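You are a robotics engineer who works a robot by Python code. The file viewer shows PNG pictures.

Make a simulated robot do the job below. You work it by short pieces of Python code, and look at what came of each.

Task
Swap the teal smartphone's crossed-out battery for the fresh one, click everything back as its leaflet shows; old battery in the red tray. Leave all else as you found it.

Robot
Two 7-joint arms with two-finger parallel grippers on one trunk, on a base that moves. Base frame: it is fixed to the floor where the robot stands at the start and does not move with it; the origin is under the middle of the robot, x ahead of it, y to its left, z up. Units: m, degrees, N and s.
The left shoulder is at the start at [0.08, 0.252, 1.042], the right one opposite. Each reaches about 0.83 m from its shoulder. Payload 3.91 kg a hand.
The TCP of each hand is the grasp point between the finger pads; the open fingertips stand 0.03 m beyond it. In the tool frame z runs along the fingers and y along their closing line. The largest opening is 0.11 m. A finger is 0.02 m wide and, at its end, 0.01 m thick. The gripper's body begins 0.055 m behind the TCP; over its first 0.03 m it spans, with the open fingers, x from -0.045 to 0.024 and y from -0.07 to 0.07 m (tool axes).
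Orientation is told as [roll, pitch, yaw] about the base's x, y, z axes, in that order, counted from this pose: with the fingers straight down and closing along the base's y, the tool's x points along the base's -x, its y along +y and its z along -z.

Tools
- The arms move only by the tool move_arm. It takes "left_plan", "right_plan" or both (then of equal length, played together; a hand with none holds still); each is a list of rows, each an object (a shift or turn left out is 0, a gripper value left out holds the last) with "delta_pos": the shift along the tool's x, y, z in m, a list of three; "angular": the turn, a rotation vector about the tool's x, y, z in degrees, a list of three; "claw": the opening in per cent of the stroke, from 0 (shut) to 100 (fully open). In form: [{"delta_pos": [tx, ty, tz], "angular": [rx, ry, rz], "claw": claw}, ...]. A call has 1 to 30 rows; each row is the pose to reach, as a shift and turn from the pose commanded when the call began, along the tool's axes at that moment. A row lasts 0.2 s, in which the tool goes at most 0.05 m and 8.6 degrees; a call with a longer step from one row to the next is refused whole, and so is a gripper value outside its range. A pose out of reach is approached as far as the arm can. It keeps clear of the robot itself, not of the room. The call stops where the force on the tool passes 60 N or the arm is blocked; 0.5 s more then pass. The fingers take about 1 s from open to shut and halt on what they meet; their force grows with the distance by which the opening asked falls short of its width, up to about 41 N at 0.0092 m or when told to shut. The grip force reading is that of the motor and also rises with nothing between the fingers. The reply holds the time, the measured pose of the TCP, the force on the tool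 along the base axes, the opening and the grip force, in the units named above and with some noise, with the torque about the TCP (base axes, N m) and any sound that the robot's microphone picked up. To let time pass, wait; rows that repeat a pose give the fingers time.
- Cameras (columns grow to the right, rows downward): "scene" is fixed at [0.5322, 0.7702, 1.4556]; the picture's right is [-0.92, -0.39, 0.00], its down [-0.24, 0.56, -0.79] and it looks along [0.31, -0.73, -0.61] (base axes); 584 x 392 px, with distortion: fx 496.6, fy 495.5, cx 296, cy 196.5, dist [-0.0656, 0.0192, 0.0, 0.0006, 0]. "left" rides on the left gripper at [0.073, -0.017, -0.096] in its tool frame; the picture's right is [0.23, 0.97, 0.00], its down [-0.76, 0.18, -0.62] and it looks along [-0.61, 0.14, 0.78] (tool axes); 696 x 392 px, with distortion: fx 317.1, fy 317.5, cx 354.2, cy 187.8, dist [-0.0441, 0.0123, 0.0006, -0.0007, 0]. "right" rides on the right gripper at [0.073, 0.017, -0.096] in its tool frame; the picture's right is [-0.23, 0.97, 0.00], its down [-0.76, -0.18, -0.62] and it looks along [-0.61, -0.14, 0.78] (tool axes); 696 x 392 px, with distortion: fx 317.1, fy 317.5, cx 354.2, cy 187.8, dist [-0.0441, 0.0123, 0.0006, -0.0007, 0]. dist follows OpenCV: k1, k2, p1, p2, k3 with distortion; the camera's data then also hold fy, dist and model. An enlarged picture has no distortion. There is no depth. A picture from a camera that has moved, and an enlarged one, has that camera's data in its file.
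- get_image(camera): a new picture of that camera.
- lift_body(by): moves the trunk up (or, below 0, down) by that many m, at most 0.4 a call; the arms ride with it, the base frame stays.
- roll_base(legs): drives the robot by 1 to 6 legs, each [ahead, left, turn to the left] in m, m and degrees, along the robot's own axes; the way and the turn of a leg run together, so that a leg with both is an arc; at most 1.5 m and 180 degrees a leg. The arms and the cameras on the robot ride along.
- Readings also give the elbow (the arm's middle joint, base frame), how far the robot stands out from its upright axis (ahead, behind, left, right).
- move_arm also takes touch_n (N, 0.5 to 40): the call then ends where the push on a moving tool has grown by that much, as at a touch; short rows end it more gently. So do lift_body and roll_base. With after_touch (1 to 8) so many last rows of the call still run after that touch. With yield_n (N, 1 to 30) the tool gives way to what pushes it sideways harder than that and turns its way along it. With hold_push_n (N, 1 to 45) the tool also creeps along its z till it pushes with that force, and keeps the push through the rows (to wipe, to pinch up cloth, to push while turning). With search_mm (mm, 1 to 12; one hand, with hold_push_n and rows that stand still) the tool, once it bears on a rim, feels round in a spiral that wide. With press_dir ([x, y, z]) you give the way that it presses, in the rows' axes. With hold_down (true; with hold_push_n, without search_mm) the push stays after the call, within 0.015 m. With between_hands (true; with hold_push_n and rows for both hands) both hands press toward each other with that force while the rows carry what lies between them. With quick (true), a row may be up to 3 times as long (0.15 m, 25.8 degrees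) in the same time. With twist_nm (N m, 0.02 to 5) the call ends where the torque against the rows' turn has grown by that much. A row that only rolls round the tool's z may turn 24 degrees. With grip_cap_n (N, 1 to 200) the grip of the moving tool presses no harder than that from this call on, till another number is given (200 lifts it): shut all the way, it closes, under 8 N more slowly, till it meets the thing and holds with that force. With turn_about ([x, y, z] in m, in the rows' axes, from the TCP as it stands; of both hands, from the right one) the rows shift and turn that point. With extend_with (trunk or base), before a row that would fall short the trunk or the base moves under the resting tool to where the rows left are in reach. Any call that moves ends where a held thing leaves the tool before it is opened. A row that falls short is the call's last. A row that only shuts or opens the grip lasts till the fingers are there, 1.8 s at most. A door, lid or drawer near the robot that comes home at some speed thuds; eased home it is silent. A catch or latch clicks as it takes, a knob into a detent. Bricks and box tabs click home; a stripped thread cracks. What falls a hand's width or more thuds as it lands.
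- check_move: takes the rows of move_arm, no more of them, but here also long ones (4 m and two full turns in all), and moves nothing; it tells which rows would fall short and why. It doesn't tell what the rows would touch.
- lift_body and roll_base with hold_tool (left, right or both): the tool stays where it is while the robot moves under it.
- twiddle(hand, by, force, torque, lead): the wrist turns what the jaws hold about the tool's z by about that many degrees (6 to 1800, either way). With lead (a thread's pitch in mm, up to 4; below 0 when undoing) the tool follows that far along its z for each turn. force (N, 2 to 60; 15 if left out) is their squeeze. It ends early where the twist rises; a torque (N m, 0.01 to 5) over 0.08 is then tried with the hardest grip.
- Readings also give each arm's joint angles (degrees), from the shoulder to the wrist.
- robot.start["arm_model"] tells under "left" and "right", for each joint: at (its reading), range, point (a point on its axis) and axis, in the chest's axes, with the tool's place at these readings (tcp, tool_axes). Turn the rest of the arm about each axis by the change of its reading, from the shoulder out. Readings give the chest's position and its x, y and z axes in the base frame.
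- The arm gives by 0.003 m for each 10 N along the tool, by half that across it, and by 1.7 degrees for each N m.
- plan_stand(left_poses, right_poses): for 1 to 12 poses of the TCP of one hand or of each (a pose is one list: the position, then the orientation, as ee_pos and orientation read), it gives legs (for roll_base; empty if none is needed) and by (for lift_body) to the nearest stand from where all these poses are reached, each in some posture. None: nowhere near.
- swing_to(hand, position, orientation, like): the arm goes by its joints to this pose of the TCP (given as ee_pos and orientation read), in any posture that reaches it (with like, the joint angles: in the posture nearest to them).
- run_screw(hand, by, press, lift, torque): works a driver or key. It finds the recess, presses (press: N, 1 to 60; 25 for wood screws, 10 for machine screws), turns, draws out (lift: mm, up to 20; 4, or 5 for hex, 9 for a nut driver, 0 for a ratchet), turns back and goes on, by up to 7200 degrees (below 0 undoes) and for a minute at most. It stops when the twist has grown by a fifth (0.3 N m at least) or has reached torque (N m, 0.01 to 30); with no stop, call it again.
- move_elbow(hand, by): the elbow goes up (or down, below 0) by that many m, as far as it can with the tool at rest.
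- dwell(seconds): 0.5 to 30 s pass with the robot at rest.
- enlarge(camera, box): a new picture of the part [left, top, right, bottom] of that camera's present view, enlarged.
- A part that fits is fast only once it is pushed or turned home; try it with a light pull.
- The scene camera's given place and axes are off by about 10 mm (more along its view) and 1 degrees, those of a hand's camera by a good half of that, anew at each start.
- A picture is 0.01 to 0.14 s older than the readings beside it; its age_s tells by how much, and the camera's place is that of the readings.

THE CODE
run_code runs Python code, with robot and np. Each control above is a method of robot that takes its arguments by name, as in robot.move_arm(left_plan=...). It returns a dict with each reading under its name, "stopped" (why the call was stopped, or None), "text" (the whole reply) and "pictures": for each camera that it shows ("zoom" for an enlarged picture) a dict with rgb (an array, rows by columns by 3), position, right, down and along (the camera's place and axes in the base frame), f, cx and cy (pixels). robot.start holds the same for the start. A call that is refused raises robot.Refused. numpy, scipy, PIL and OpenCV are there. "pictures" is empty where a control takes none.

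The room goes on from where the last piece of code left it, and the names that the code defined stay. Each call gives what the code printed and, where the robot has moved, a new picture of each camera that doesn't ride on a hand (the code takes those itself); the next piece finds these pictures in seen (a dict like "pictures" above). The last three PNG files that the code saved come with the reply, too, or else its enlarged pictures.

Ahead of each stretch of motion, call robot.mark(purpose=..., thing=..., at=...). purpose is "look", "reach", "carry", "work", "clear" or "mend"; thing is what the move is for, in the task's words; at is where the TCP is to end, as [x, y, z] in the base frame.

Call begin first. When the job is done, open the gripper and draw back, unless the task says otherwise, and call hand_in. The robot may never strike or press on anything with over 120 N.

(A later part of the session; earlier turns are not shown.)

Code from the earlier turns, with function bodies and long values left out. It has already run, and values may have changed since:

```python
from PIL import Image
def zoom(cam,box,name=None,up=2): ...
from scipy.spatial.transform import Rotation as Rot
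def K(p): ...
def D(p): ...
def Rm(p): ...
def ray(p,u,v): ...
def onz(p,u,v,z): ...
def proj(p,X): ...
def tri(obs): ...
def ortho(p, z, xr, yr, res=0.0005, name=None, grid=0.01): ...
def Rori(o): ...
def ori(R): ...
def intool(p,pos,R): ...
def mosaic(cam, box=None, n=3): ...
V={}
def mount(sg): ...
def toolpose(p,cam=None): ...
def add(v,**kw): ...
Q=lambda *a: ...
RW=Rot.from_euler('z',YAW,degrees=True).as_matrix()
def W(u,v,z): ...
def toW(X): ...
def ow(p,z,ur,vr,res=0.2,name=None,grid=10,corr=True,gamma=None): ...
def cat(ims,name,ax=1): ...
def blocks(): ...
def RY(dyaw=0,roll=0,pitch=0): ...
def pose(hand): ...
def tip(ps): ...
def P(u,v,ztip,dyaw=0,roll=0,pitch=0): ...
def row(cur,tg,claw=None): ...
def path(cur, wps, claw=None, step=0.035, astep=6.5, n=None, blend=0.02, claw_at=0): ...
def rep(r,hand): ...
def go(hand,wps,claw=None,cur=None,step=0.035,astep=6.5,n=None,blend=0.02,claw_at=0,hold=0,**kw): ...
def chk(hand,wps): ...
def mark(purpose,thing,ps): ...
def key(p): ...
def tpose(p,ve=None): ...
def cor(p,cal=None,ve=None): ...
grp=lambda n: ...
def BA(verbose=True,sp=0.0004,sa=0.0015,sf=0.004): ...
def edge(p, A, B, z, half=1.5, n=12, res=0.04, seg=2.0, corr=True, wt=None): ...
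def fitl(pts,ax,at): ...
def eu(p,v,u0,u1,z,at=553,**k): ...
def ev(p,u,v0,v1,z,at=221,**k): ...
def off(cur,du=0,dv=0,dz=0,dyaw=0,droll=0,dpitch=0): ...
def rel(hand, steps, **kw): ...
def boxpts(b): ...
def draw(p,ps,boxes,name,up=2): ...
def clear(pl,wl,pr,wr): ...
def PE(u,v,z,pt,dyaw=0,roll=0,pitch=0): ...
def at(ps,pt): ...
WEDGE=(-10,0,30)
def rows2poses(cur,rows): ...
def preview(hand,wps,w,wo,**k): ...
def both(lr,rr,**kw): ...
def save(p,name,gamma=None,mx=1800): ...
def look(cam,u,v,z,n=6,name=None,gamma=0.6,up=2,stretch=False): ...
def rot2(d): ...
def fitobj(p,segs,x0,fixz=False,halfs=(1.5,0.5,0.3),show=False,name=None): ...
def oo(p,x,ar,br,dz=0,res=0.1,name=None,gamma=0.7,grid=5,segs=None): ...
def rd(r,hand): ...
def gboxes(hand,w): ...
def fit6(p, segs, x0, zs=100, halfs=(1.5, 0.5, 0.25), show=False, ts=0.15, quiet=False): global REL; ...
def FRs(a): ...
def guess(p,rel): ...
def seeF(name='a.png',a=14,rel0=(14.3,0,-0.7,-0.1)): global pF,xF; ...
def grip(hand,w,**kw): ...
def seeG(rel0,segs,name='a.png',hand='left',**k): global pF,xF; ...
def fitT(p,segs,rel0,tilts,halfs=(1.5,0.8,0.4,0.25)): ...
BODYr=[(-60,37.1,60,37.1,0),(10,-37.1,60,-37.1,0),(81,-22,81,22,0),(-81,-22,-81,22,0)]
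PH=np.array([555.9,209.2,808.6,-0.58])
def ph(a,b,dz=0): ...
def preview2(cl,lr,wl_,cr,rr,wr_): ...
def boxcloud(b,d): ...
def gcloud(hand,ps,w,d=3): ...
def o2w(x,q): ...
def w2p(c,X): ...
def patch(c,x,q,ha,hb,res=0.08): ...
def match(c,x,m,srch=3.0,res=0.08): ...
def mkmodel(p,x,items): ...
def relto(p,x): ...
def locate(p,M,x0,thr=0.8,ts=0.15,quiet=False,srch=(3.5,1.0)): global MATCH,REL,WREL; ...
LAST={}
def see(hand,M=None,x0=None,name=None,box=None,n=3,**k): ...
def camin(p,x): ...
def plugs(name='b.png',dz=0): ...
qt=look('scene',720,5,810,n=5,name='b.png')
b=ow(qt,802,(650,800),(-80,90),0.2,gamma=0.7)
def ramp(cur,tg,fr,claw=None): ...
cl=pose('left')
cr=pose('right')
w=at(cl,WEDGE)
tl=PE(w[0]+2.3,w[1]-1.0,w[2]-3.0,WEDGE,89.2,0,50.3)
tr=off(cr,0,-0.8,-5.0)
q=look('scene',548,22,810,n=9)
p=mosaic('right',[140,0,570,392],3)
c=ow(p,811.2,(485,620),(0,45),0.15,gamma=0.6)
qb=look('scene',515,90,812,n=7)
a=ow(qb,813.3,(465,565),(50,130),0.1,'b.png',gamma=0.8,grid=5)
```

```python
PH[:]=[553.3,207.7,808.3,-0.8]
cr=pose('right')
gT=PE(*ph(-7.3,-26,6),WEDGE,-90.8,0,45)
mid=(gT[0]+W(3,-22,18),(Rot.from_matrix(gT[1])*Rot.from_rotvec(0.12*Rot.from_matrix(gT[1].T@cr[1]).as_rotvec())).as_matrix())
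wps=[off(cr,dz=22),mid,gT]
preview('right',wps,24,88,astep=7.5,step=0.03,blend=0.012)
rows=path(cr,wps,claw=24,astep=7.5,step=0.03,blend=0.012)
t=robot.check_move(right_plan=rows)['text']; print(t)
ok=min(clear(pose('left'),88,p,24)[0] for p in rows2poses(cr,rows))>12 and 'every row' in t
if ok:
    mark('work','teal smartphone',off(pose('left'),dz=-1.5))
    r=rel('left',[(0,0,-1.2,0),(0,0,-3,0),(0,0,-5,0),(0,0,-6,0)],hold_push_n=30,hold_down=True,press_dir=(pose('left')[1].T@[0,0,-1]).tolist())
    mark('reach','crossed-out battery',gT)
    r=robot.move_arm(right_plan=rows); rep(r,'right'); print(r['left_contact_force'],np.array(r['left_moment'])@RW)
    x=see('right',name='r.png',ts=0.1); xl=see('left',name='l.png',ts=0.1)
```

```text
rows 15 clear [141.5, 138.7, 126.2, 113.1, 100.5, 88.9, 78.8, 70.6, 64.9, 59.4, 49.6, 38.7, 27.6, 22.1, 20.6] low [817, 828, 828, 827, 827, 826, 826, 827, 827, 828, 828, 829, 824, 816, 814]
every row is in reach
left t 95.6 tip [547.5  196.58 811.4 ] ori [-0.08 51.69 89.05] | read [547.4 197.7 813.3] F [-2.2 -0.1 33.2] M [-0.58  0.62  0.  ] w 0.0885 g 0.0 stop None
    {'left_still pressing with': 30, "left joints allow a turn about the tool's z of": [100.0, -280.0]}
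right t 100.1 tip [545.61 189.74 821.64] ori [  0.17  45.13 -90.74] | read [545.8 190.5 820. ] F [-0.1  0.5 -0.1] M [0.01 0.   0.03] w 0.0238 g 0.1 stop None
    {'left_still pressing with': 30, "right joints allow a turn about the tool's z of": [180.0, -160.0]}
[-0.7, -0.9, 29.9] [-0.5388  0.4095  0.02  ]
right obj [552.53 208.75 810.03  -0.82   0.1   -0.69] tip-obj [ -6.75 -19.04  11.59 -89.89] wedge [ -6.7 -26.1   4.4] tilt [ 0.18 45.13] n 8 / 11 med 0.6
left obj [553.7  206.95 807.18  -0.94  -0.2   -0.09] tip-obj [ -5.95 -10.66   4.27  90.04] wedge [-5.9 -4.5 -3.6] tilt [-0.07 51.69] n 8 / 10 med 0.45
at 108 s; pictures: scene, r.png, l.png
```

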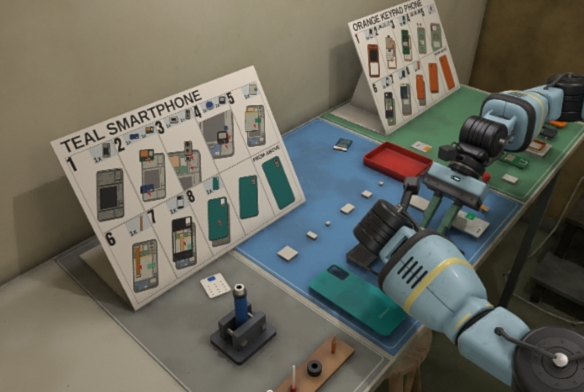

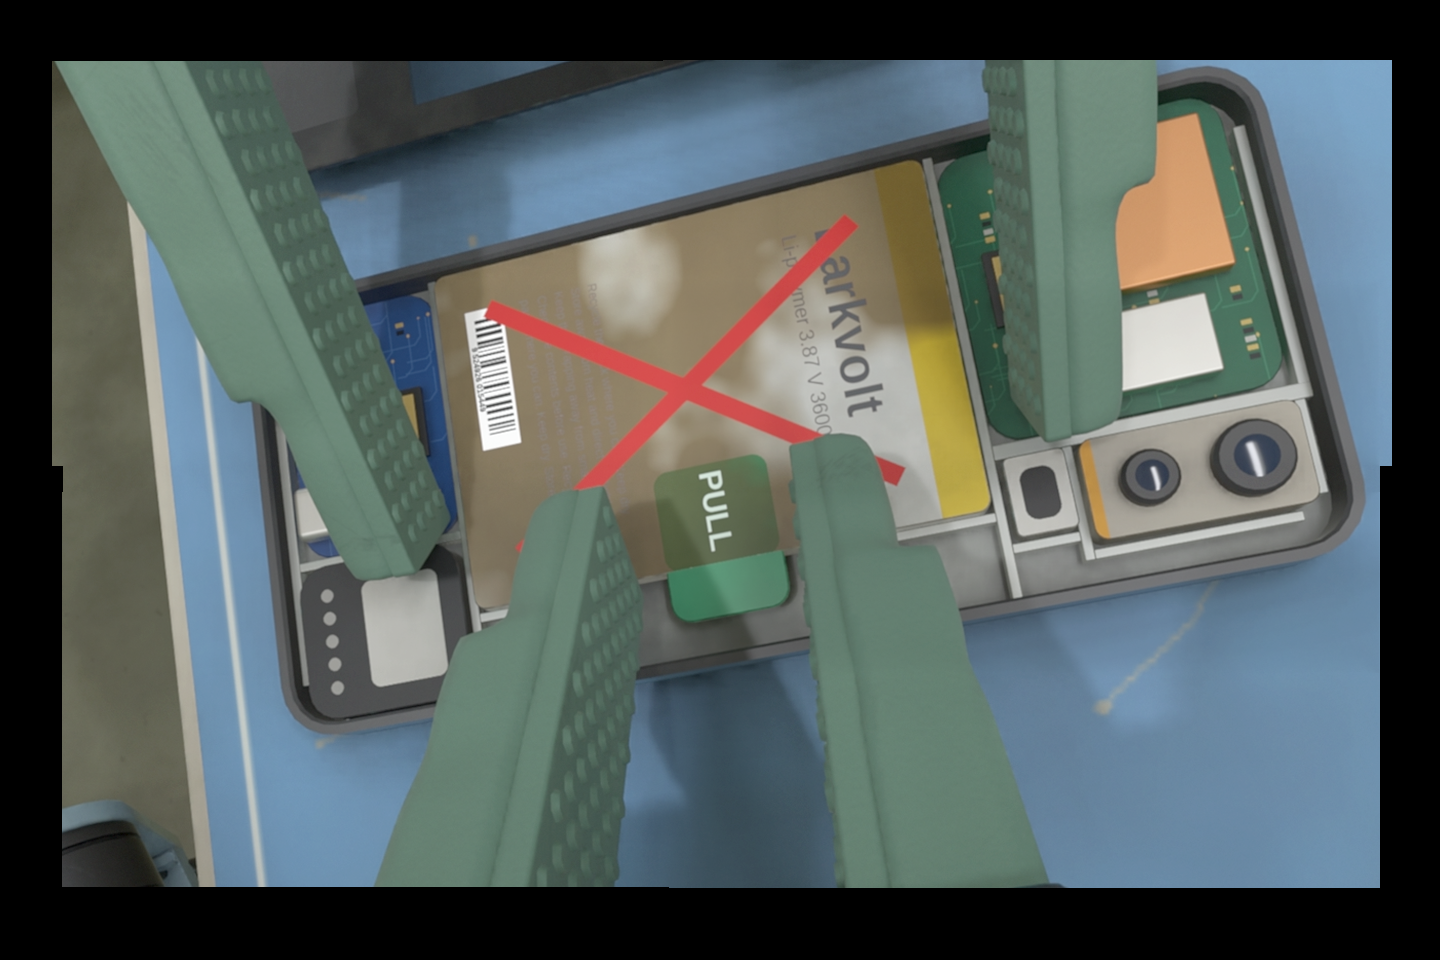

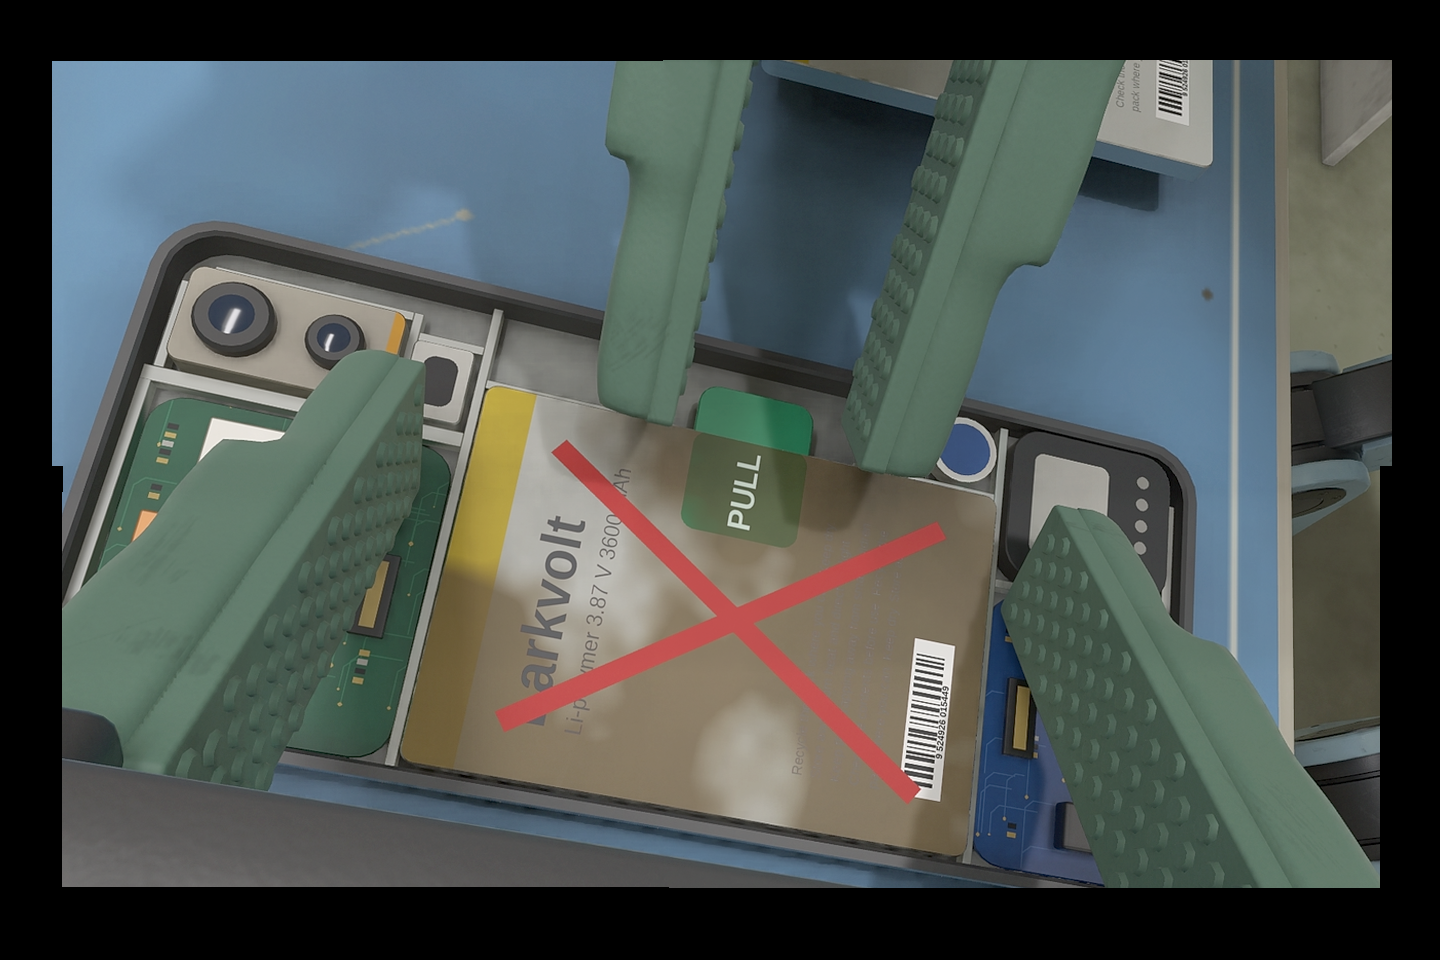

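```python
V['r11']=LAST['right']; V['l16']=LAST['left']
print(BODYr); 
RIMR=[(-40,37.1,35,37.1,0),(81,-26,81,26,0),(-81,-26,-81,15,0),(25,-35.3,68,-35.3,0),(-70,-35.3,-58,-35.3,0)]
xr=fit6(LAST['right'],RIMR,x,show=True,ts=0.2); print(relto(LAST['right'],xr))
RIML=[(20,-37.1,68,-37.1,0),(-70,-37.1,-45,-37.1,0),(81,-26,81,15,0),(-81,-26,-81,-2,0),(-55,35.3,45,35.3,0)]
xl=fit6(LAST['left'],RIML,xl,show=True,ts=0.2); print(relto(LAST['left'],xl))
a=oo(LAST['right'],xr,(-85,85),(-40,40),-0.8,0.12); b=oo(LAST['left'],xl,(-85,85),(-40,40),-0.8,0.12)
Image.fromarray(np.hstack([a,b])).save('a.png'); print(camin(LAST['right'],xr),camin(LAST['left'],xl))
```

```text
[(-60, 37.1, 60, 37.1, 0), (10, -37.1, 60, -37.1, 0), (81, -22, 81, 22, 0), (-81, -22, -81, 22, 0)]
   res [(-0.02, 0.01), (-0.02, 0.06), (0.06, 0.09), (0.02, 0.05), (0.07, 0.02)]
obj [552.19 208.84 810.45  -1.22   0.39  -1.06]  tip-obj [ -6.28 -19.18  11.07 -89.49] tilt [ 0.18 45.13] mad 0.027
(array([ -6.2825, -19.1795,  11.0736, -89.4897]), array([ -6.2197, -26.2342,   3.8556]), array([  0.1844,  45.1304, -90.711 ]))
   res [(0.06, 0.1), (-0.03, 0.09), (-0.02, 0.11), (0.02, 0.09), (-0.01, 0.06)]
obj [554.18 206.   806.4   -1.36  -2.19   3.04]  tip-obj [-6.37 -9.76  5.37 90.45] tilt [-0.07 51.69] mad 0.051
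(array([-6.3741, -9.7617,  5.3695, 90.4524]), array([-6.4231, -3.5622, -2.8077]), array([-0.0703, 51.6857, 89.0961]))
[ 10.3187 -51.3538 139.081 ] [ 11.0415  44.0302 131.5733]
at 108 s; pictures: a.png
```

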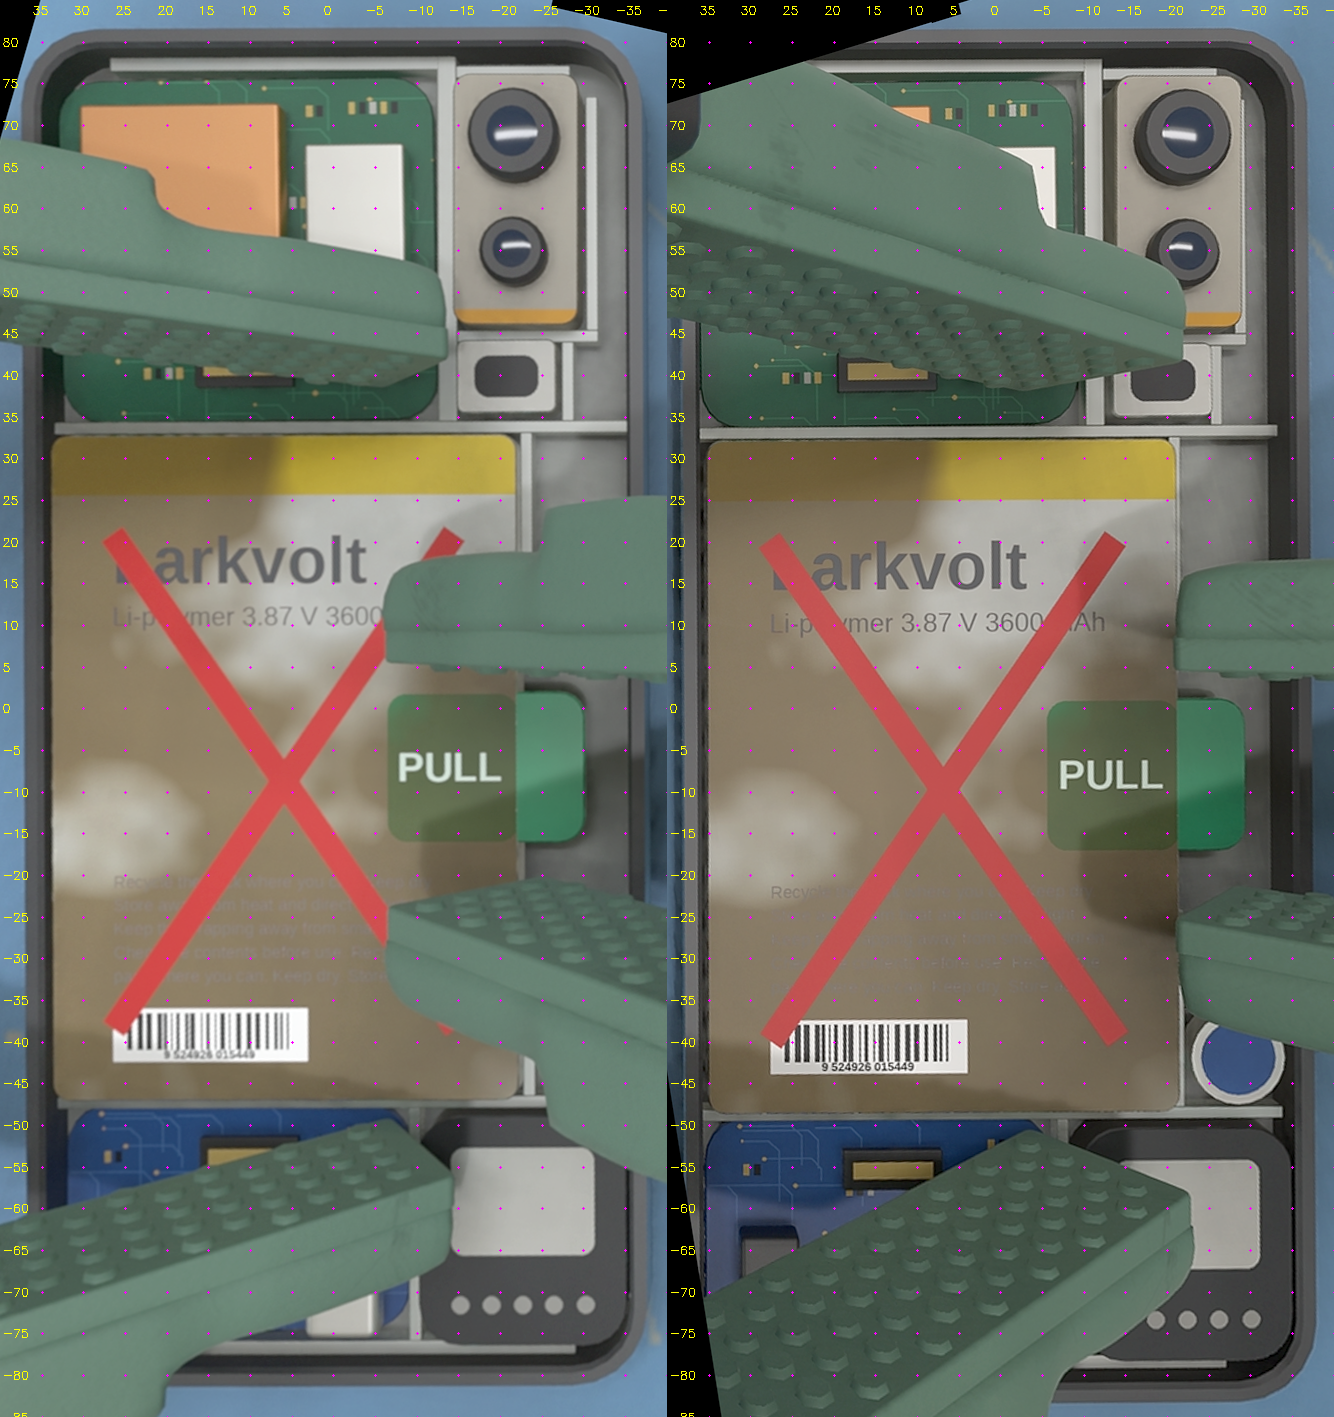

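```python
mark('reach','crossed-out battery',off(pose('right'),-0.6,-0.8,-8.8))
r=rel('right',[(-0.3,-0.4,-2,0),(-0.6,-0.8,-5,0),(-0.6,-0.8,-7.3,0),(-0.6,-0.8,-8.4,0),(-0.6,-0.8,-8.8,0)])
x=see('right',ts=0.1); xr=fit6(LAST['right'],RIMR,x,ts=0.1); print(relto(LAST['right'],xr)[1])
q=look('right',*ph(-7,-26,-1),n=6,name='a.png',gamma=0.6)
q=look('left',*ph(-7,-26,-1),n=6,name='b.png',gamma=0.6)
```

```text
right t 113.9 tip [546.01 187.62 811.05] ori [  0.16  45.15 -90.73] | read [546.  189.1 812.5] F [ 0.8  0.3 -0.3] M [ 0.02 -0.   -0.01] w 0.0238 g 0.0 stop None
    {'left_still pressing with': 30, "right joints allow a turn about the tool's z of": [180.0, -160.0]}
right obj [552.37 207.98 807.08  -0.8    0.06  -0.48] tip-obj [ -6.04 -20.44   3.91 -89.91] wedge [ -6.  -27.5  -3.2] tilt [ 0.18 45.16] n 8 / 12 med 0.33
obj [552.31 207.88 807.6   -1.     0.06  -0.53]  tip-obj [ -5.91 -20.35   3.37 -89.72] tilt [ 0.18 45.16] mad 0.02
[ -5.8765 -27.4047  -3.7895]
at 121 s; pictures: scene, a.png, b.png
```

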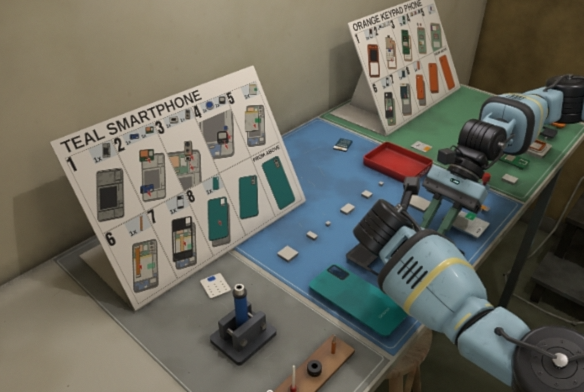

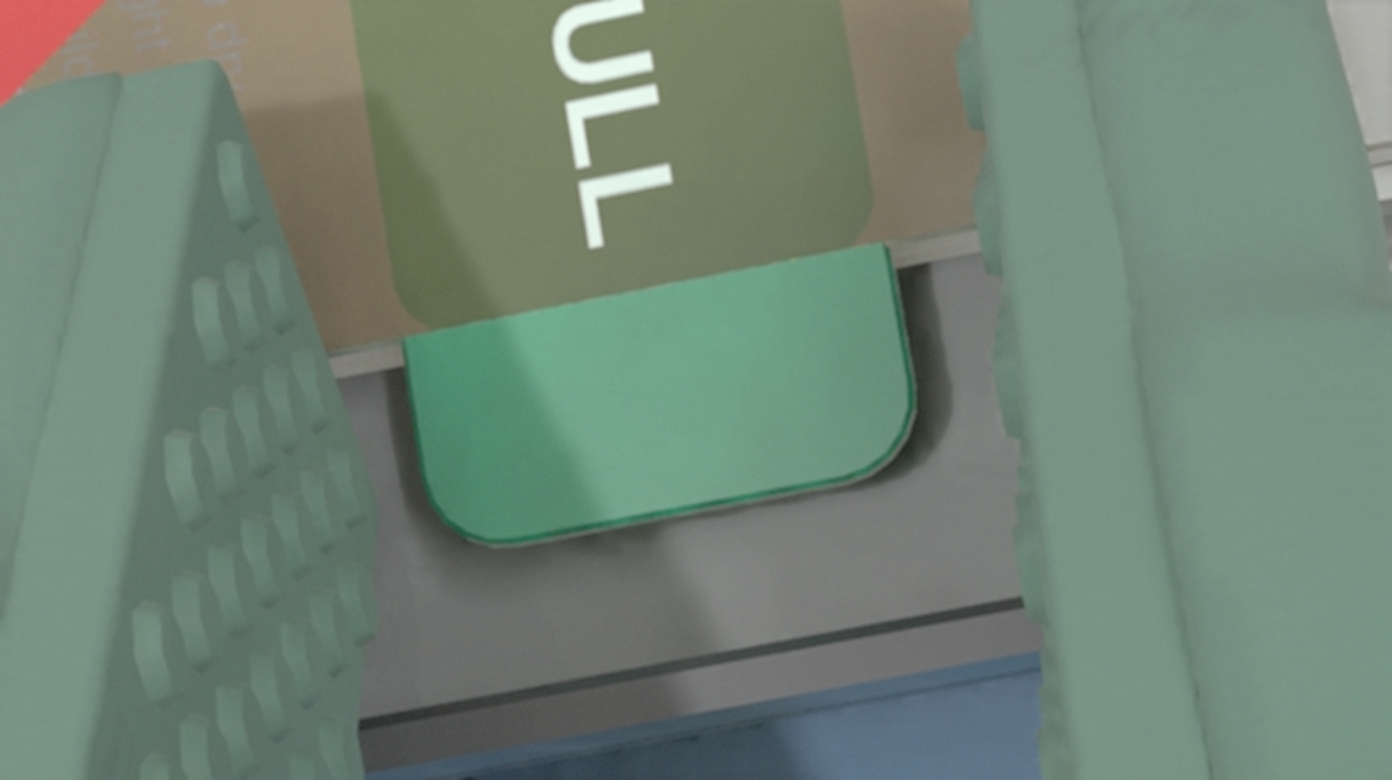

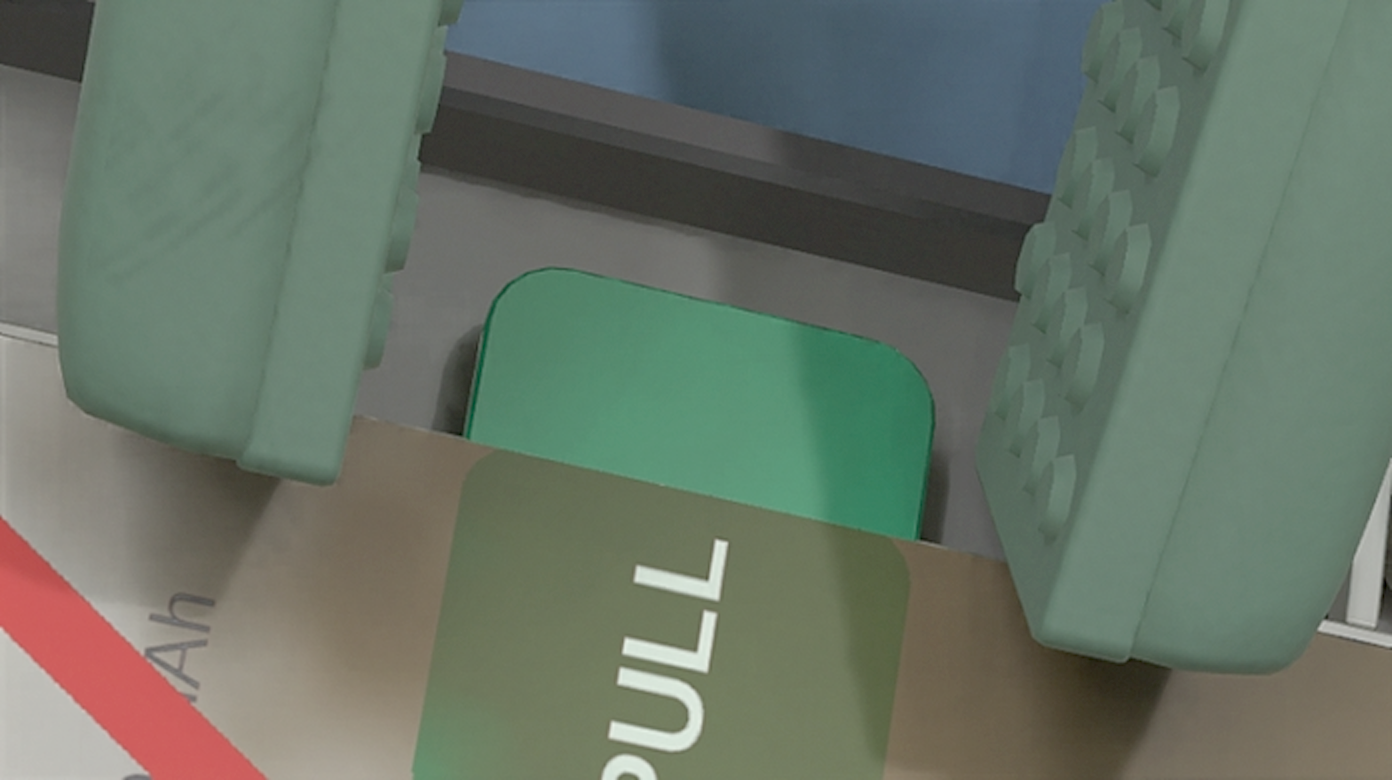

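```python
r=rel('right',[(-0.6,0.3,-0.7,0),(-0.9,0.5,-1.1,0),(-0.9,0.5,-1.1,0,7)])
q=look('right',*ph(-7,-26,-1),n=6,name='a.png',gamma=0.6)
q=look('left',*ph(-7,-26,-1),n=6,name='b.png',gamma=0.6)
q=look('scene',548,22,810,n=9,name='c.png')
x=see('right',ts=0.1)
```

```text
right t 126.1 tip [545.6  189.29 811.21] ori [  0.31  45.29 -90.48] | read [545.4 189.6 810.4] F [-0.3  0.2  1.4] M [0.03 0.02 0.03] w 0.0166 g 37.7 stop None
    {'left_still pressing with': 30, "right joints allow a turn about the tool's z of": [180.0, -160.0]}
right obj [553.34 208.9  808.29  -0.92   0.06  -0.53] tip-obj [ -7.09 -20.     2.73 -89.62] wedge [ -7.  -27.   -4.4] tilt [ 0.31 45.26] n 8 / 11 med 0.77
at 134 s; pictures: scene, a.png, b.png, c.png
```

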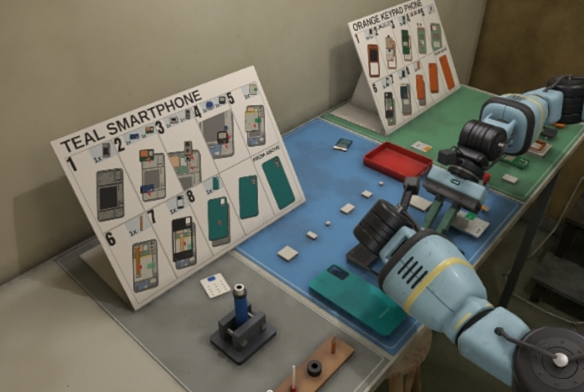

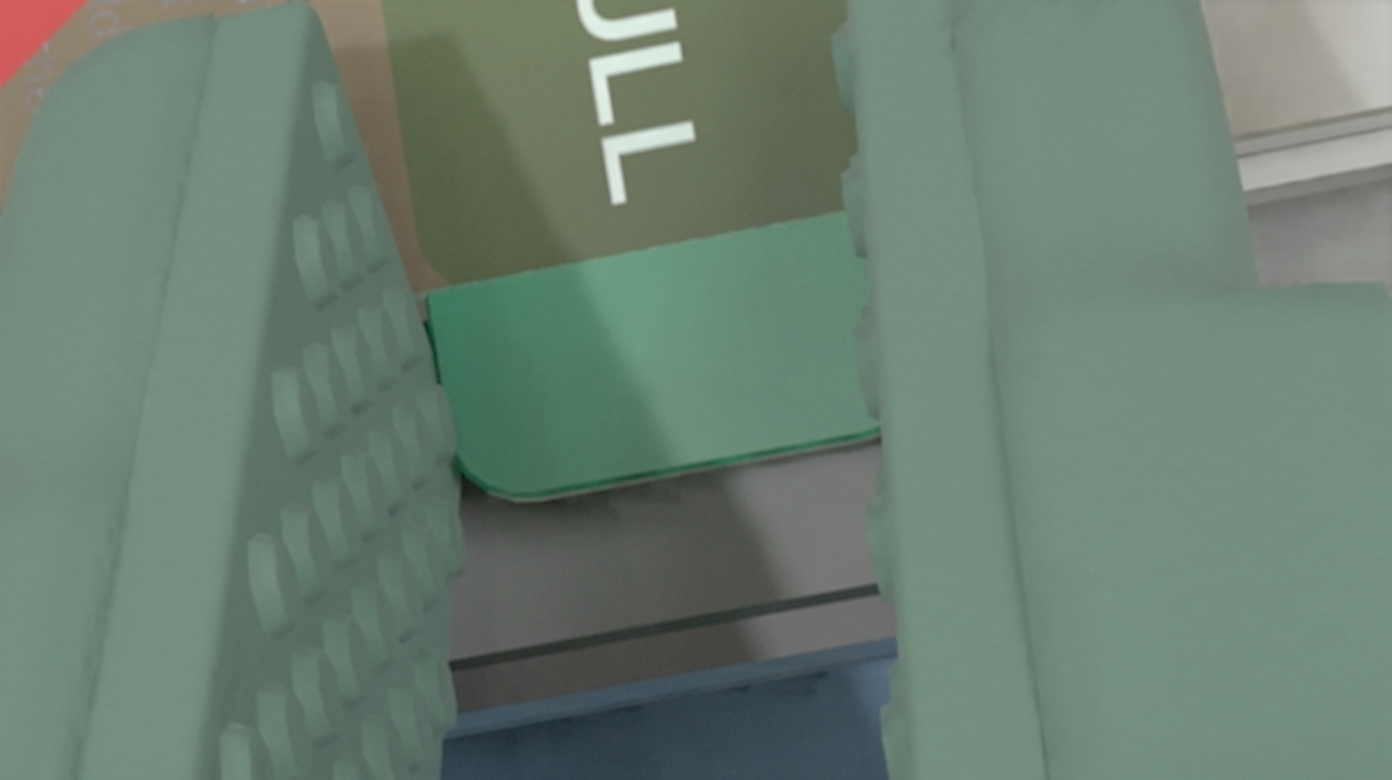

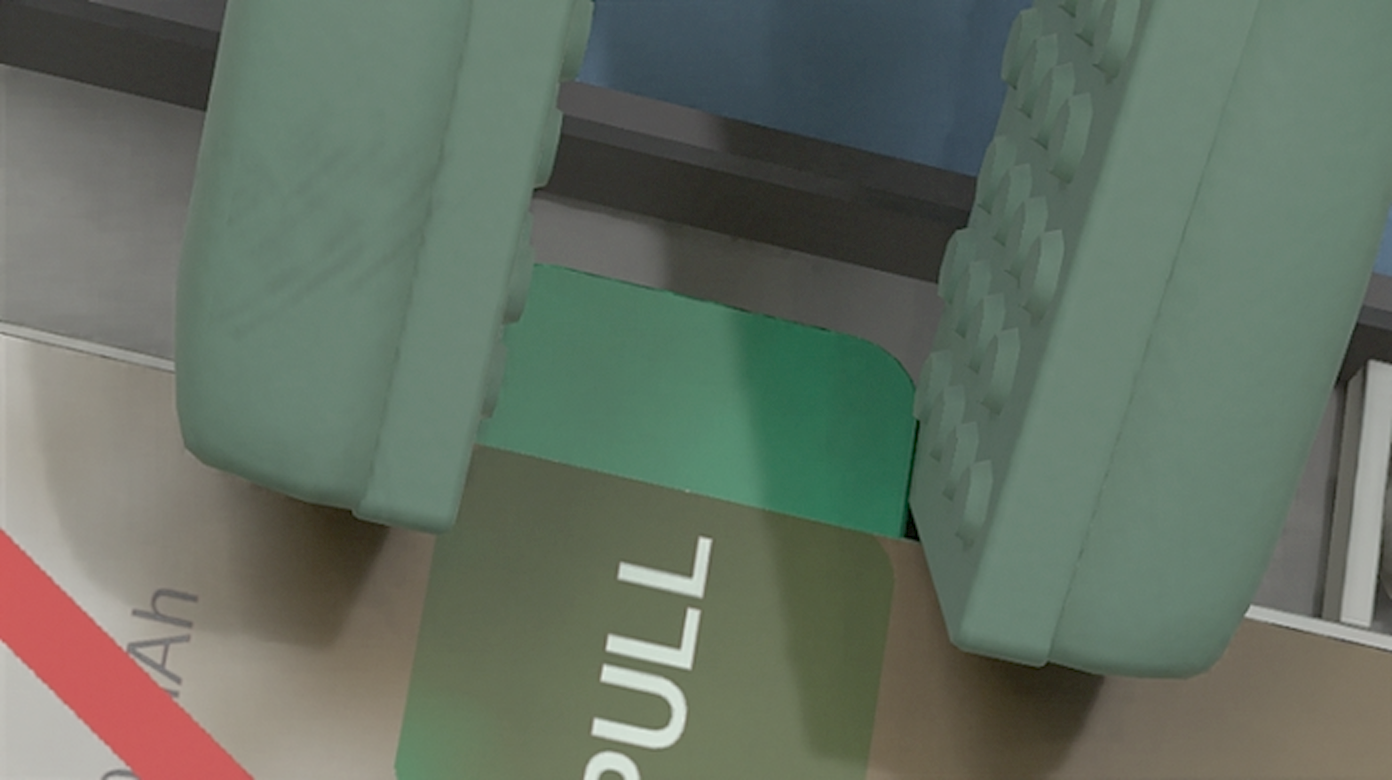

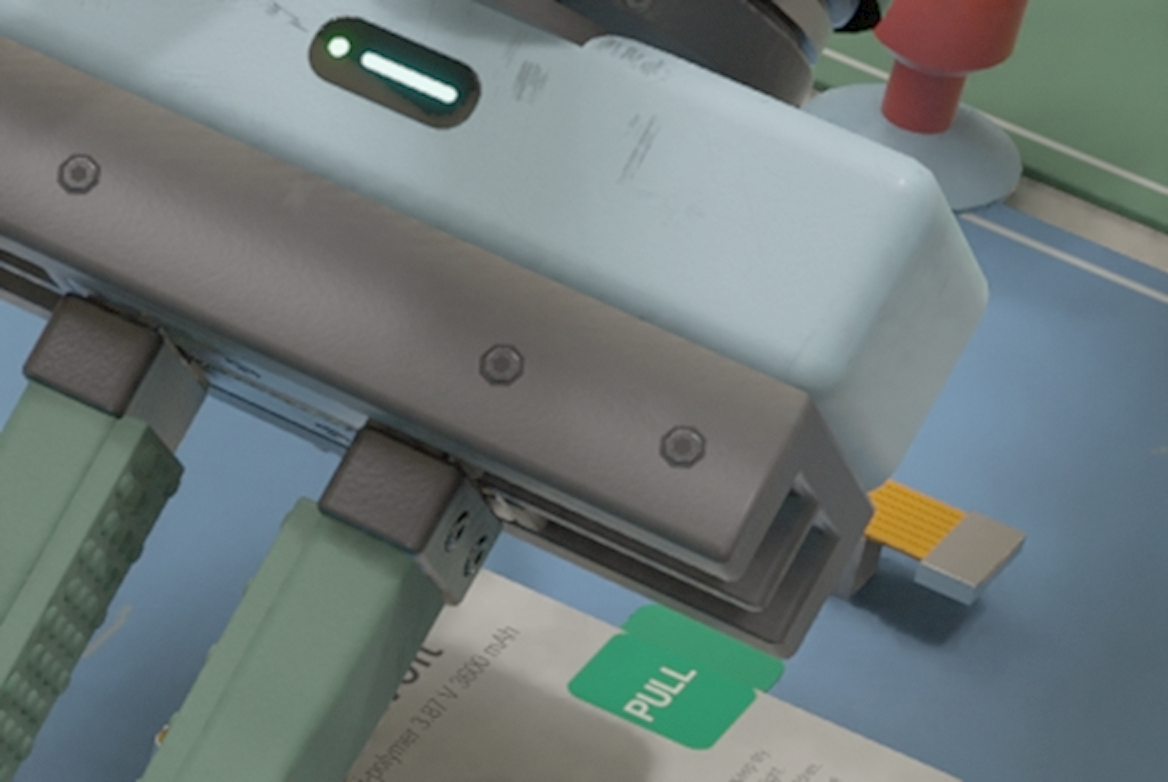

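```python
V['rTab']=LAST['right']; X_TAB=x.copy(); REL_TAB=REL.copy(); WREL_TAB=WREL.copy()
xl=see('left',ts=0.1); V['lTab']=LAST['left']; XL_TAB=xl.copy()
mark('work','crossed-out battery',off(pose('right'),dz=7))
r=rel('right',[(0,0,z,0) for z in (1.8,3.8,5.8,7.0)])
x=see('right',name='r.png',ts=0.2); xl=see('left',name='l.png',ts=0.2)
print(r['left_contact_force'])
```

```text
left obj [553.89 206.87 807.08  -1.17  -0.25  -0.04] tip-obj [ -6.22 -10.61   4.37  90.25] wedge [-6.2 -4.4 -3.5] tilt [-0.06 51.68] n 6 / 8 med 0.36
right t 143.9 tip [545.66 189.03 817.27] ori [  0.37  45.09 -90.77] | read [545.7 189.6 818.5] F [-0.4  0.3  0.3] M [-0.05 -0.01 -0.01] w 0.0166 g 38.2 stop None
    {'left_still pressing with': 30, "right joints allow a turn about the tool's z of": [180.0, -160.0]}
right obj [552.82 208.36 807.9   -1.16  -0.04  -0.56] tip-obj [ -6.9  -19.5    9.08 -89.61] wedge [ -6.8 -26.6   1.9] tilt [ 0.35 45.09] n 7 / 10 med 0.42
left obj [553.8  207.06 807.48  -1.02   0.11  -0.42] tip-obj [ -6.01 -10.76   3.96  90.13] wedge [-6.  -4.6 -3.8] tilt [-0.03 51.69] n 6 / 8 med 0.67
[-0.6, -1.0, 31.0]
at 152 s; pictures: scene, r.png, l.png
```

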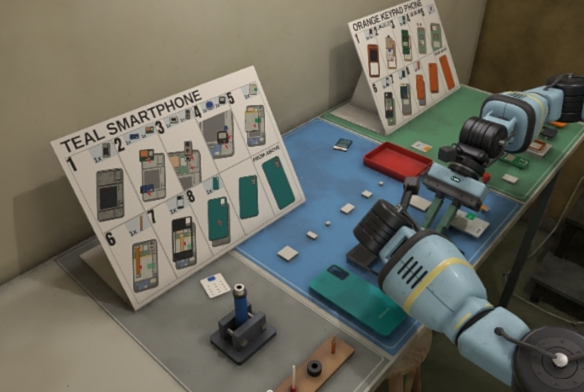

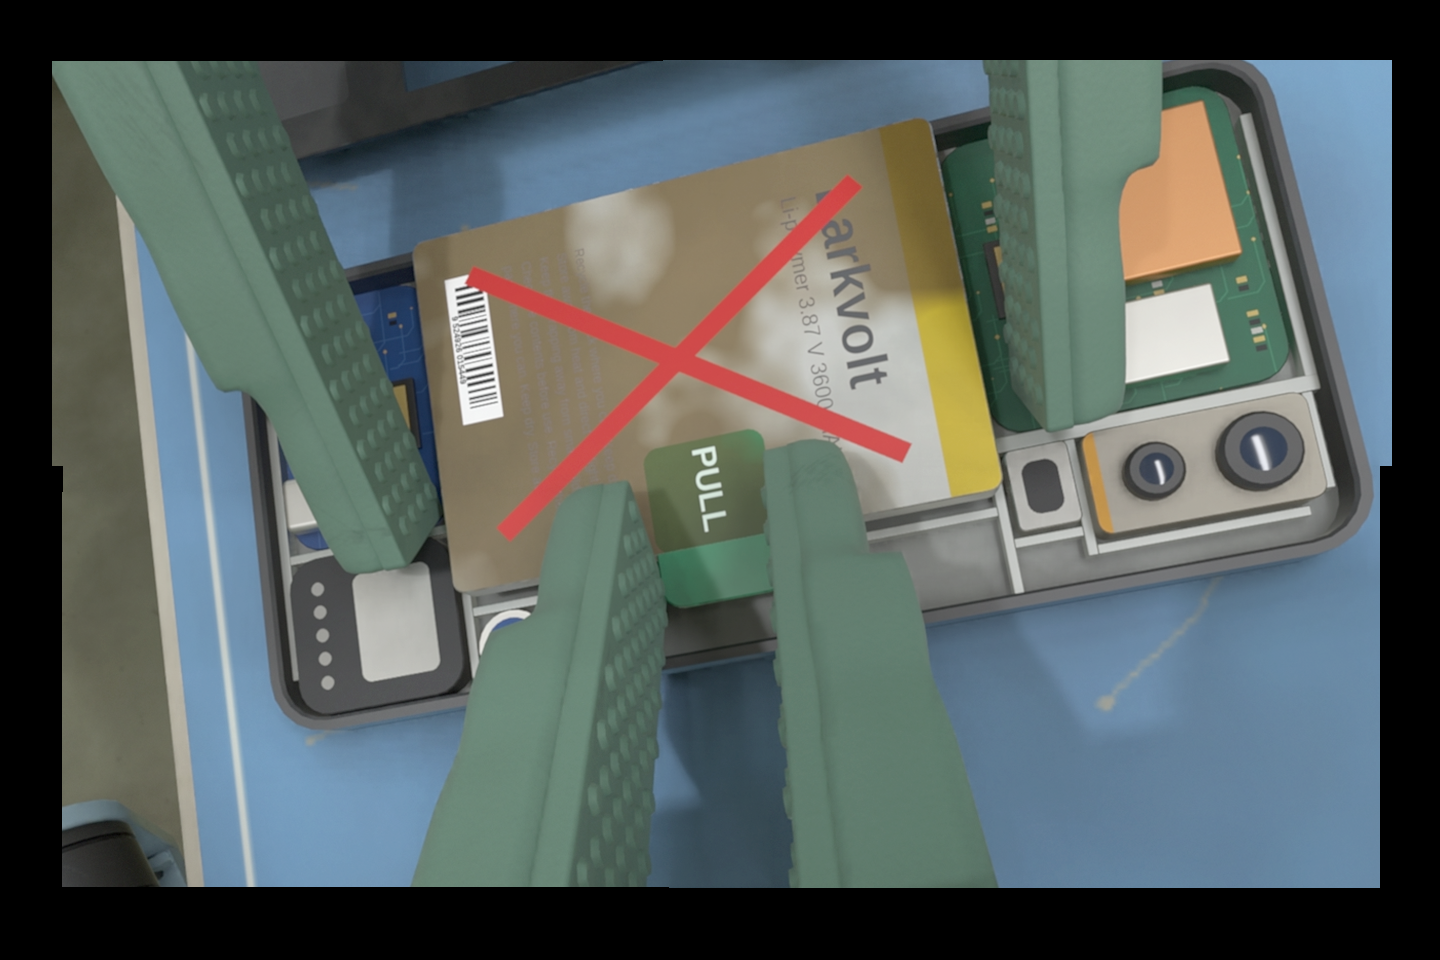

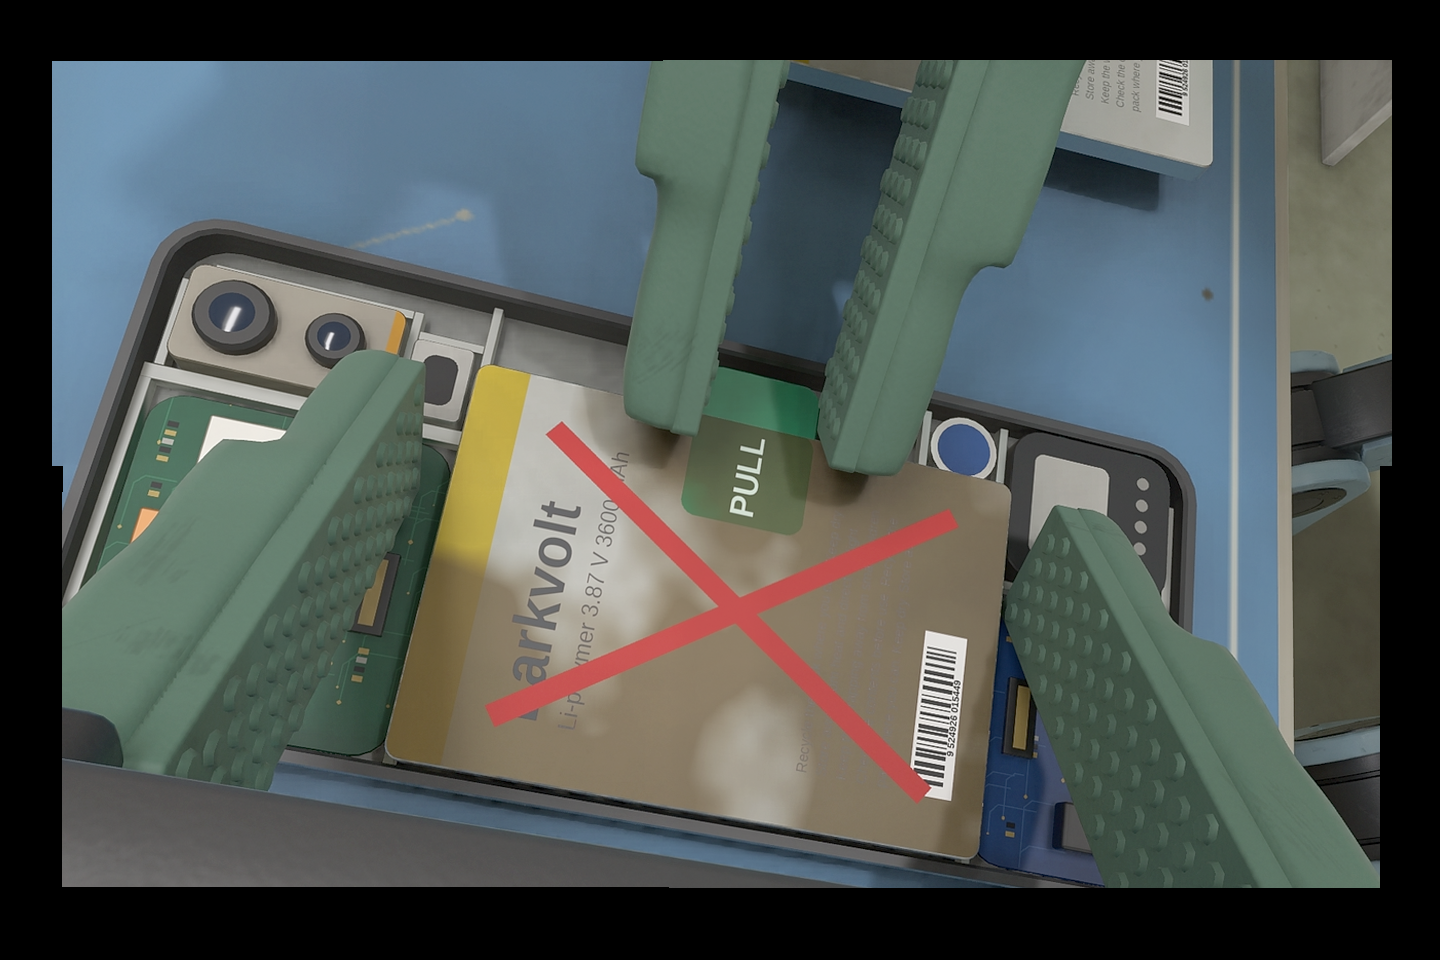

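```python
V['rTabUp']=LAST['right']
BAT=[(-42,33.9,28,33.9,-0.8),(32.9,-16,32.9,28,-0.8),(-47,-16,-47,0,-0.8),(-47,18,-47,30,-0.8),(15,-22.1,29,-22.1,-0.8)]
cr=pose('right'); w=at(cr,WEDGE)
gD=PE(726,-26,811,WEDGE,-90,0,45)
wps=[off(cr,du=0.2,dv=-52,dz=26),off(gD,dz=26,du=-4,dv=4),gD]
rows=path(cr,wps,step=0.03,blend=0.014)
print([at(p,WEDGE).round().tolist() for p in rows2poses(cr,rows)])
t=robot.check_move(right_plan=rows)['text']; print(t)
if 'every row' in t:
    mark('carry','crossed-out battery',gD)
    r=robot.move_arm(right_plan=rows); rep(r,'right')
    p=mosaic('right',[100,0,610,392],2); LAST['right']=p; save(p,'r.png',0.7)
    q=look('scene',726,5,810,n=5,name='b.png')
    xl=see('left',name='l.png',ts=0.2)
```

```text
[[545.0, 174.0, 814.0], [546.0, 155.0, 823.0], [549.0, 130.0, 835.0], [569.0, 110.0, 836.0], [590.0, 92.0, 836.0], [612.0, 73.0, 836.0], [633.0, 54.0, 836.0], [655.0, 36.0, 837.0], [676.0, 17.0, 837.0], [698.0, -1.0, 837.0], [719.0, -20.0, 834.0], [725.0, -25.0, 818.0], [726.0, -26.0, 811.0]]
every row is in reach
right t 159.9 tip [726.48 -18.18 817.41] ori [ -0.07  45.02 -90.32] | read [726.6 -18.2 817.7] F [ 0.4  0.1 -0.3] M [-0.03  0.01  0.01] w 0.0166 g 38.3 stop None
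    {'left_still pressing with': 30, "right joints allow a turn about the tool's z of": [260.0, -110.0]}
left obj [553.64 206.88 807.06  -1.2   -0.32  -0.01] tip-obj [ -5.85 -10.51   4.39  90.28] wedge [-5.9 -4.3 -3.5] tilt [-0.09 51.69] n 7 / 9 med 0.3
at 169 s; pictures: scene, r.png, b.png, l.png
```

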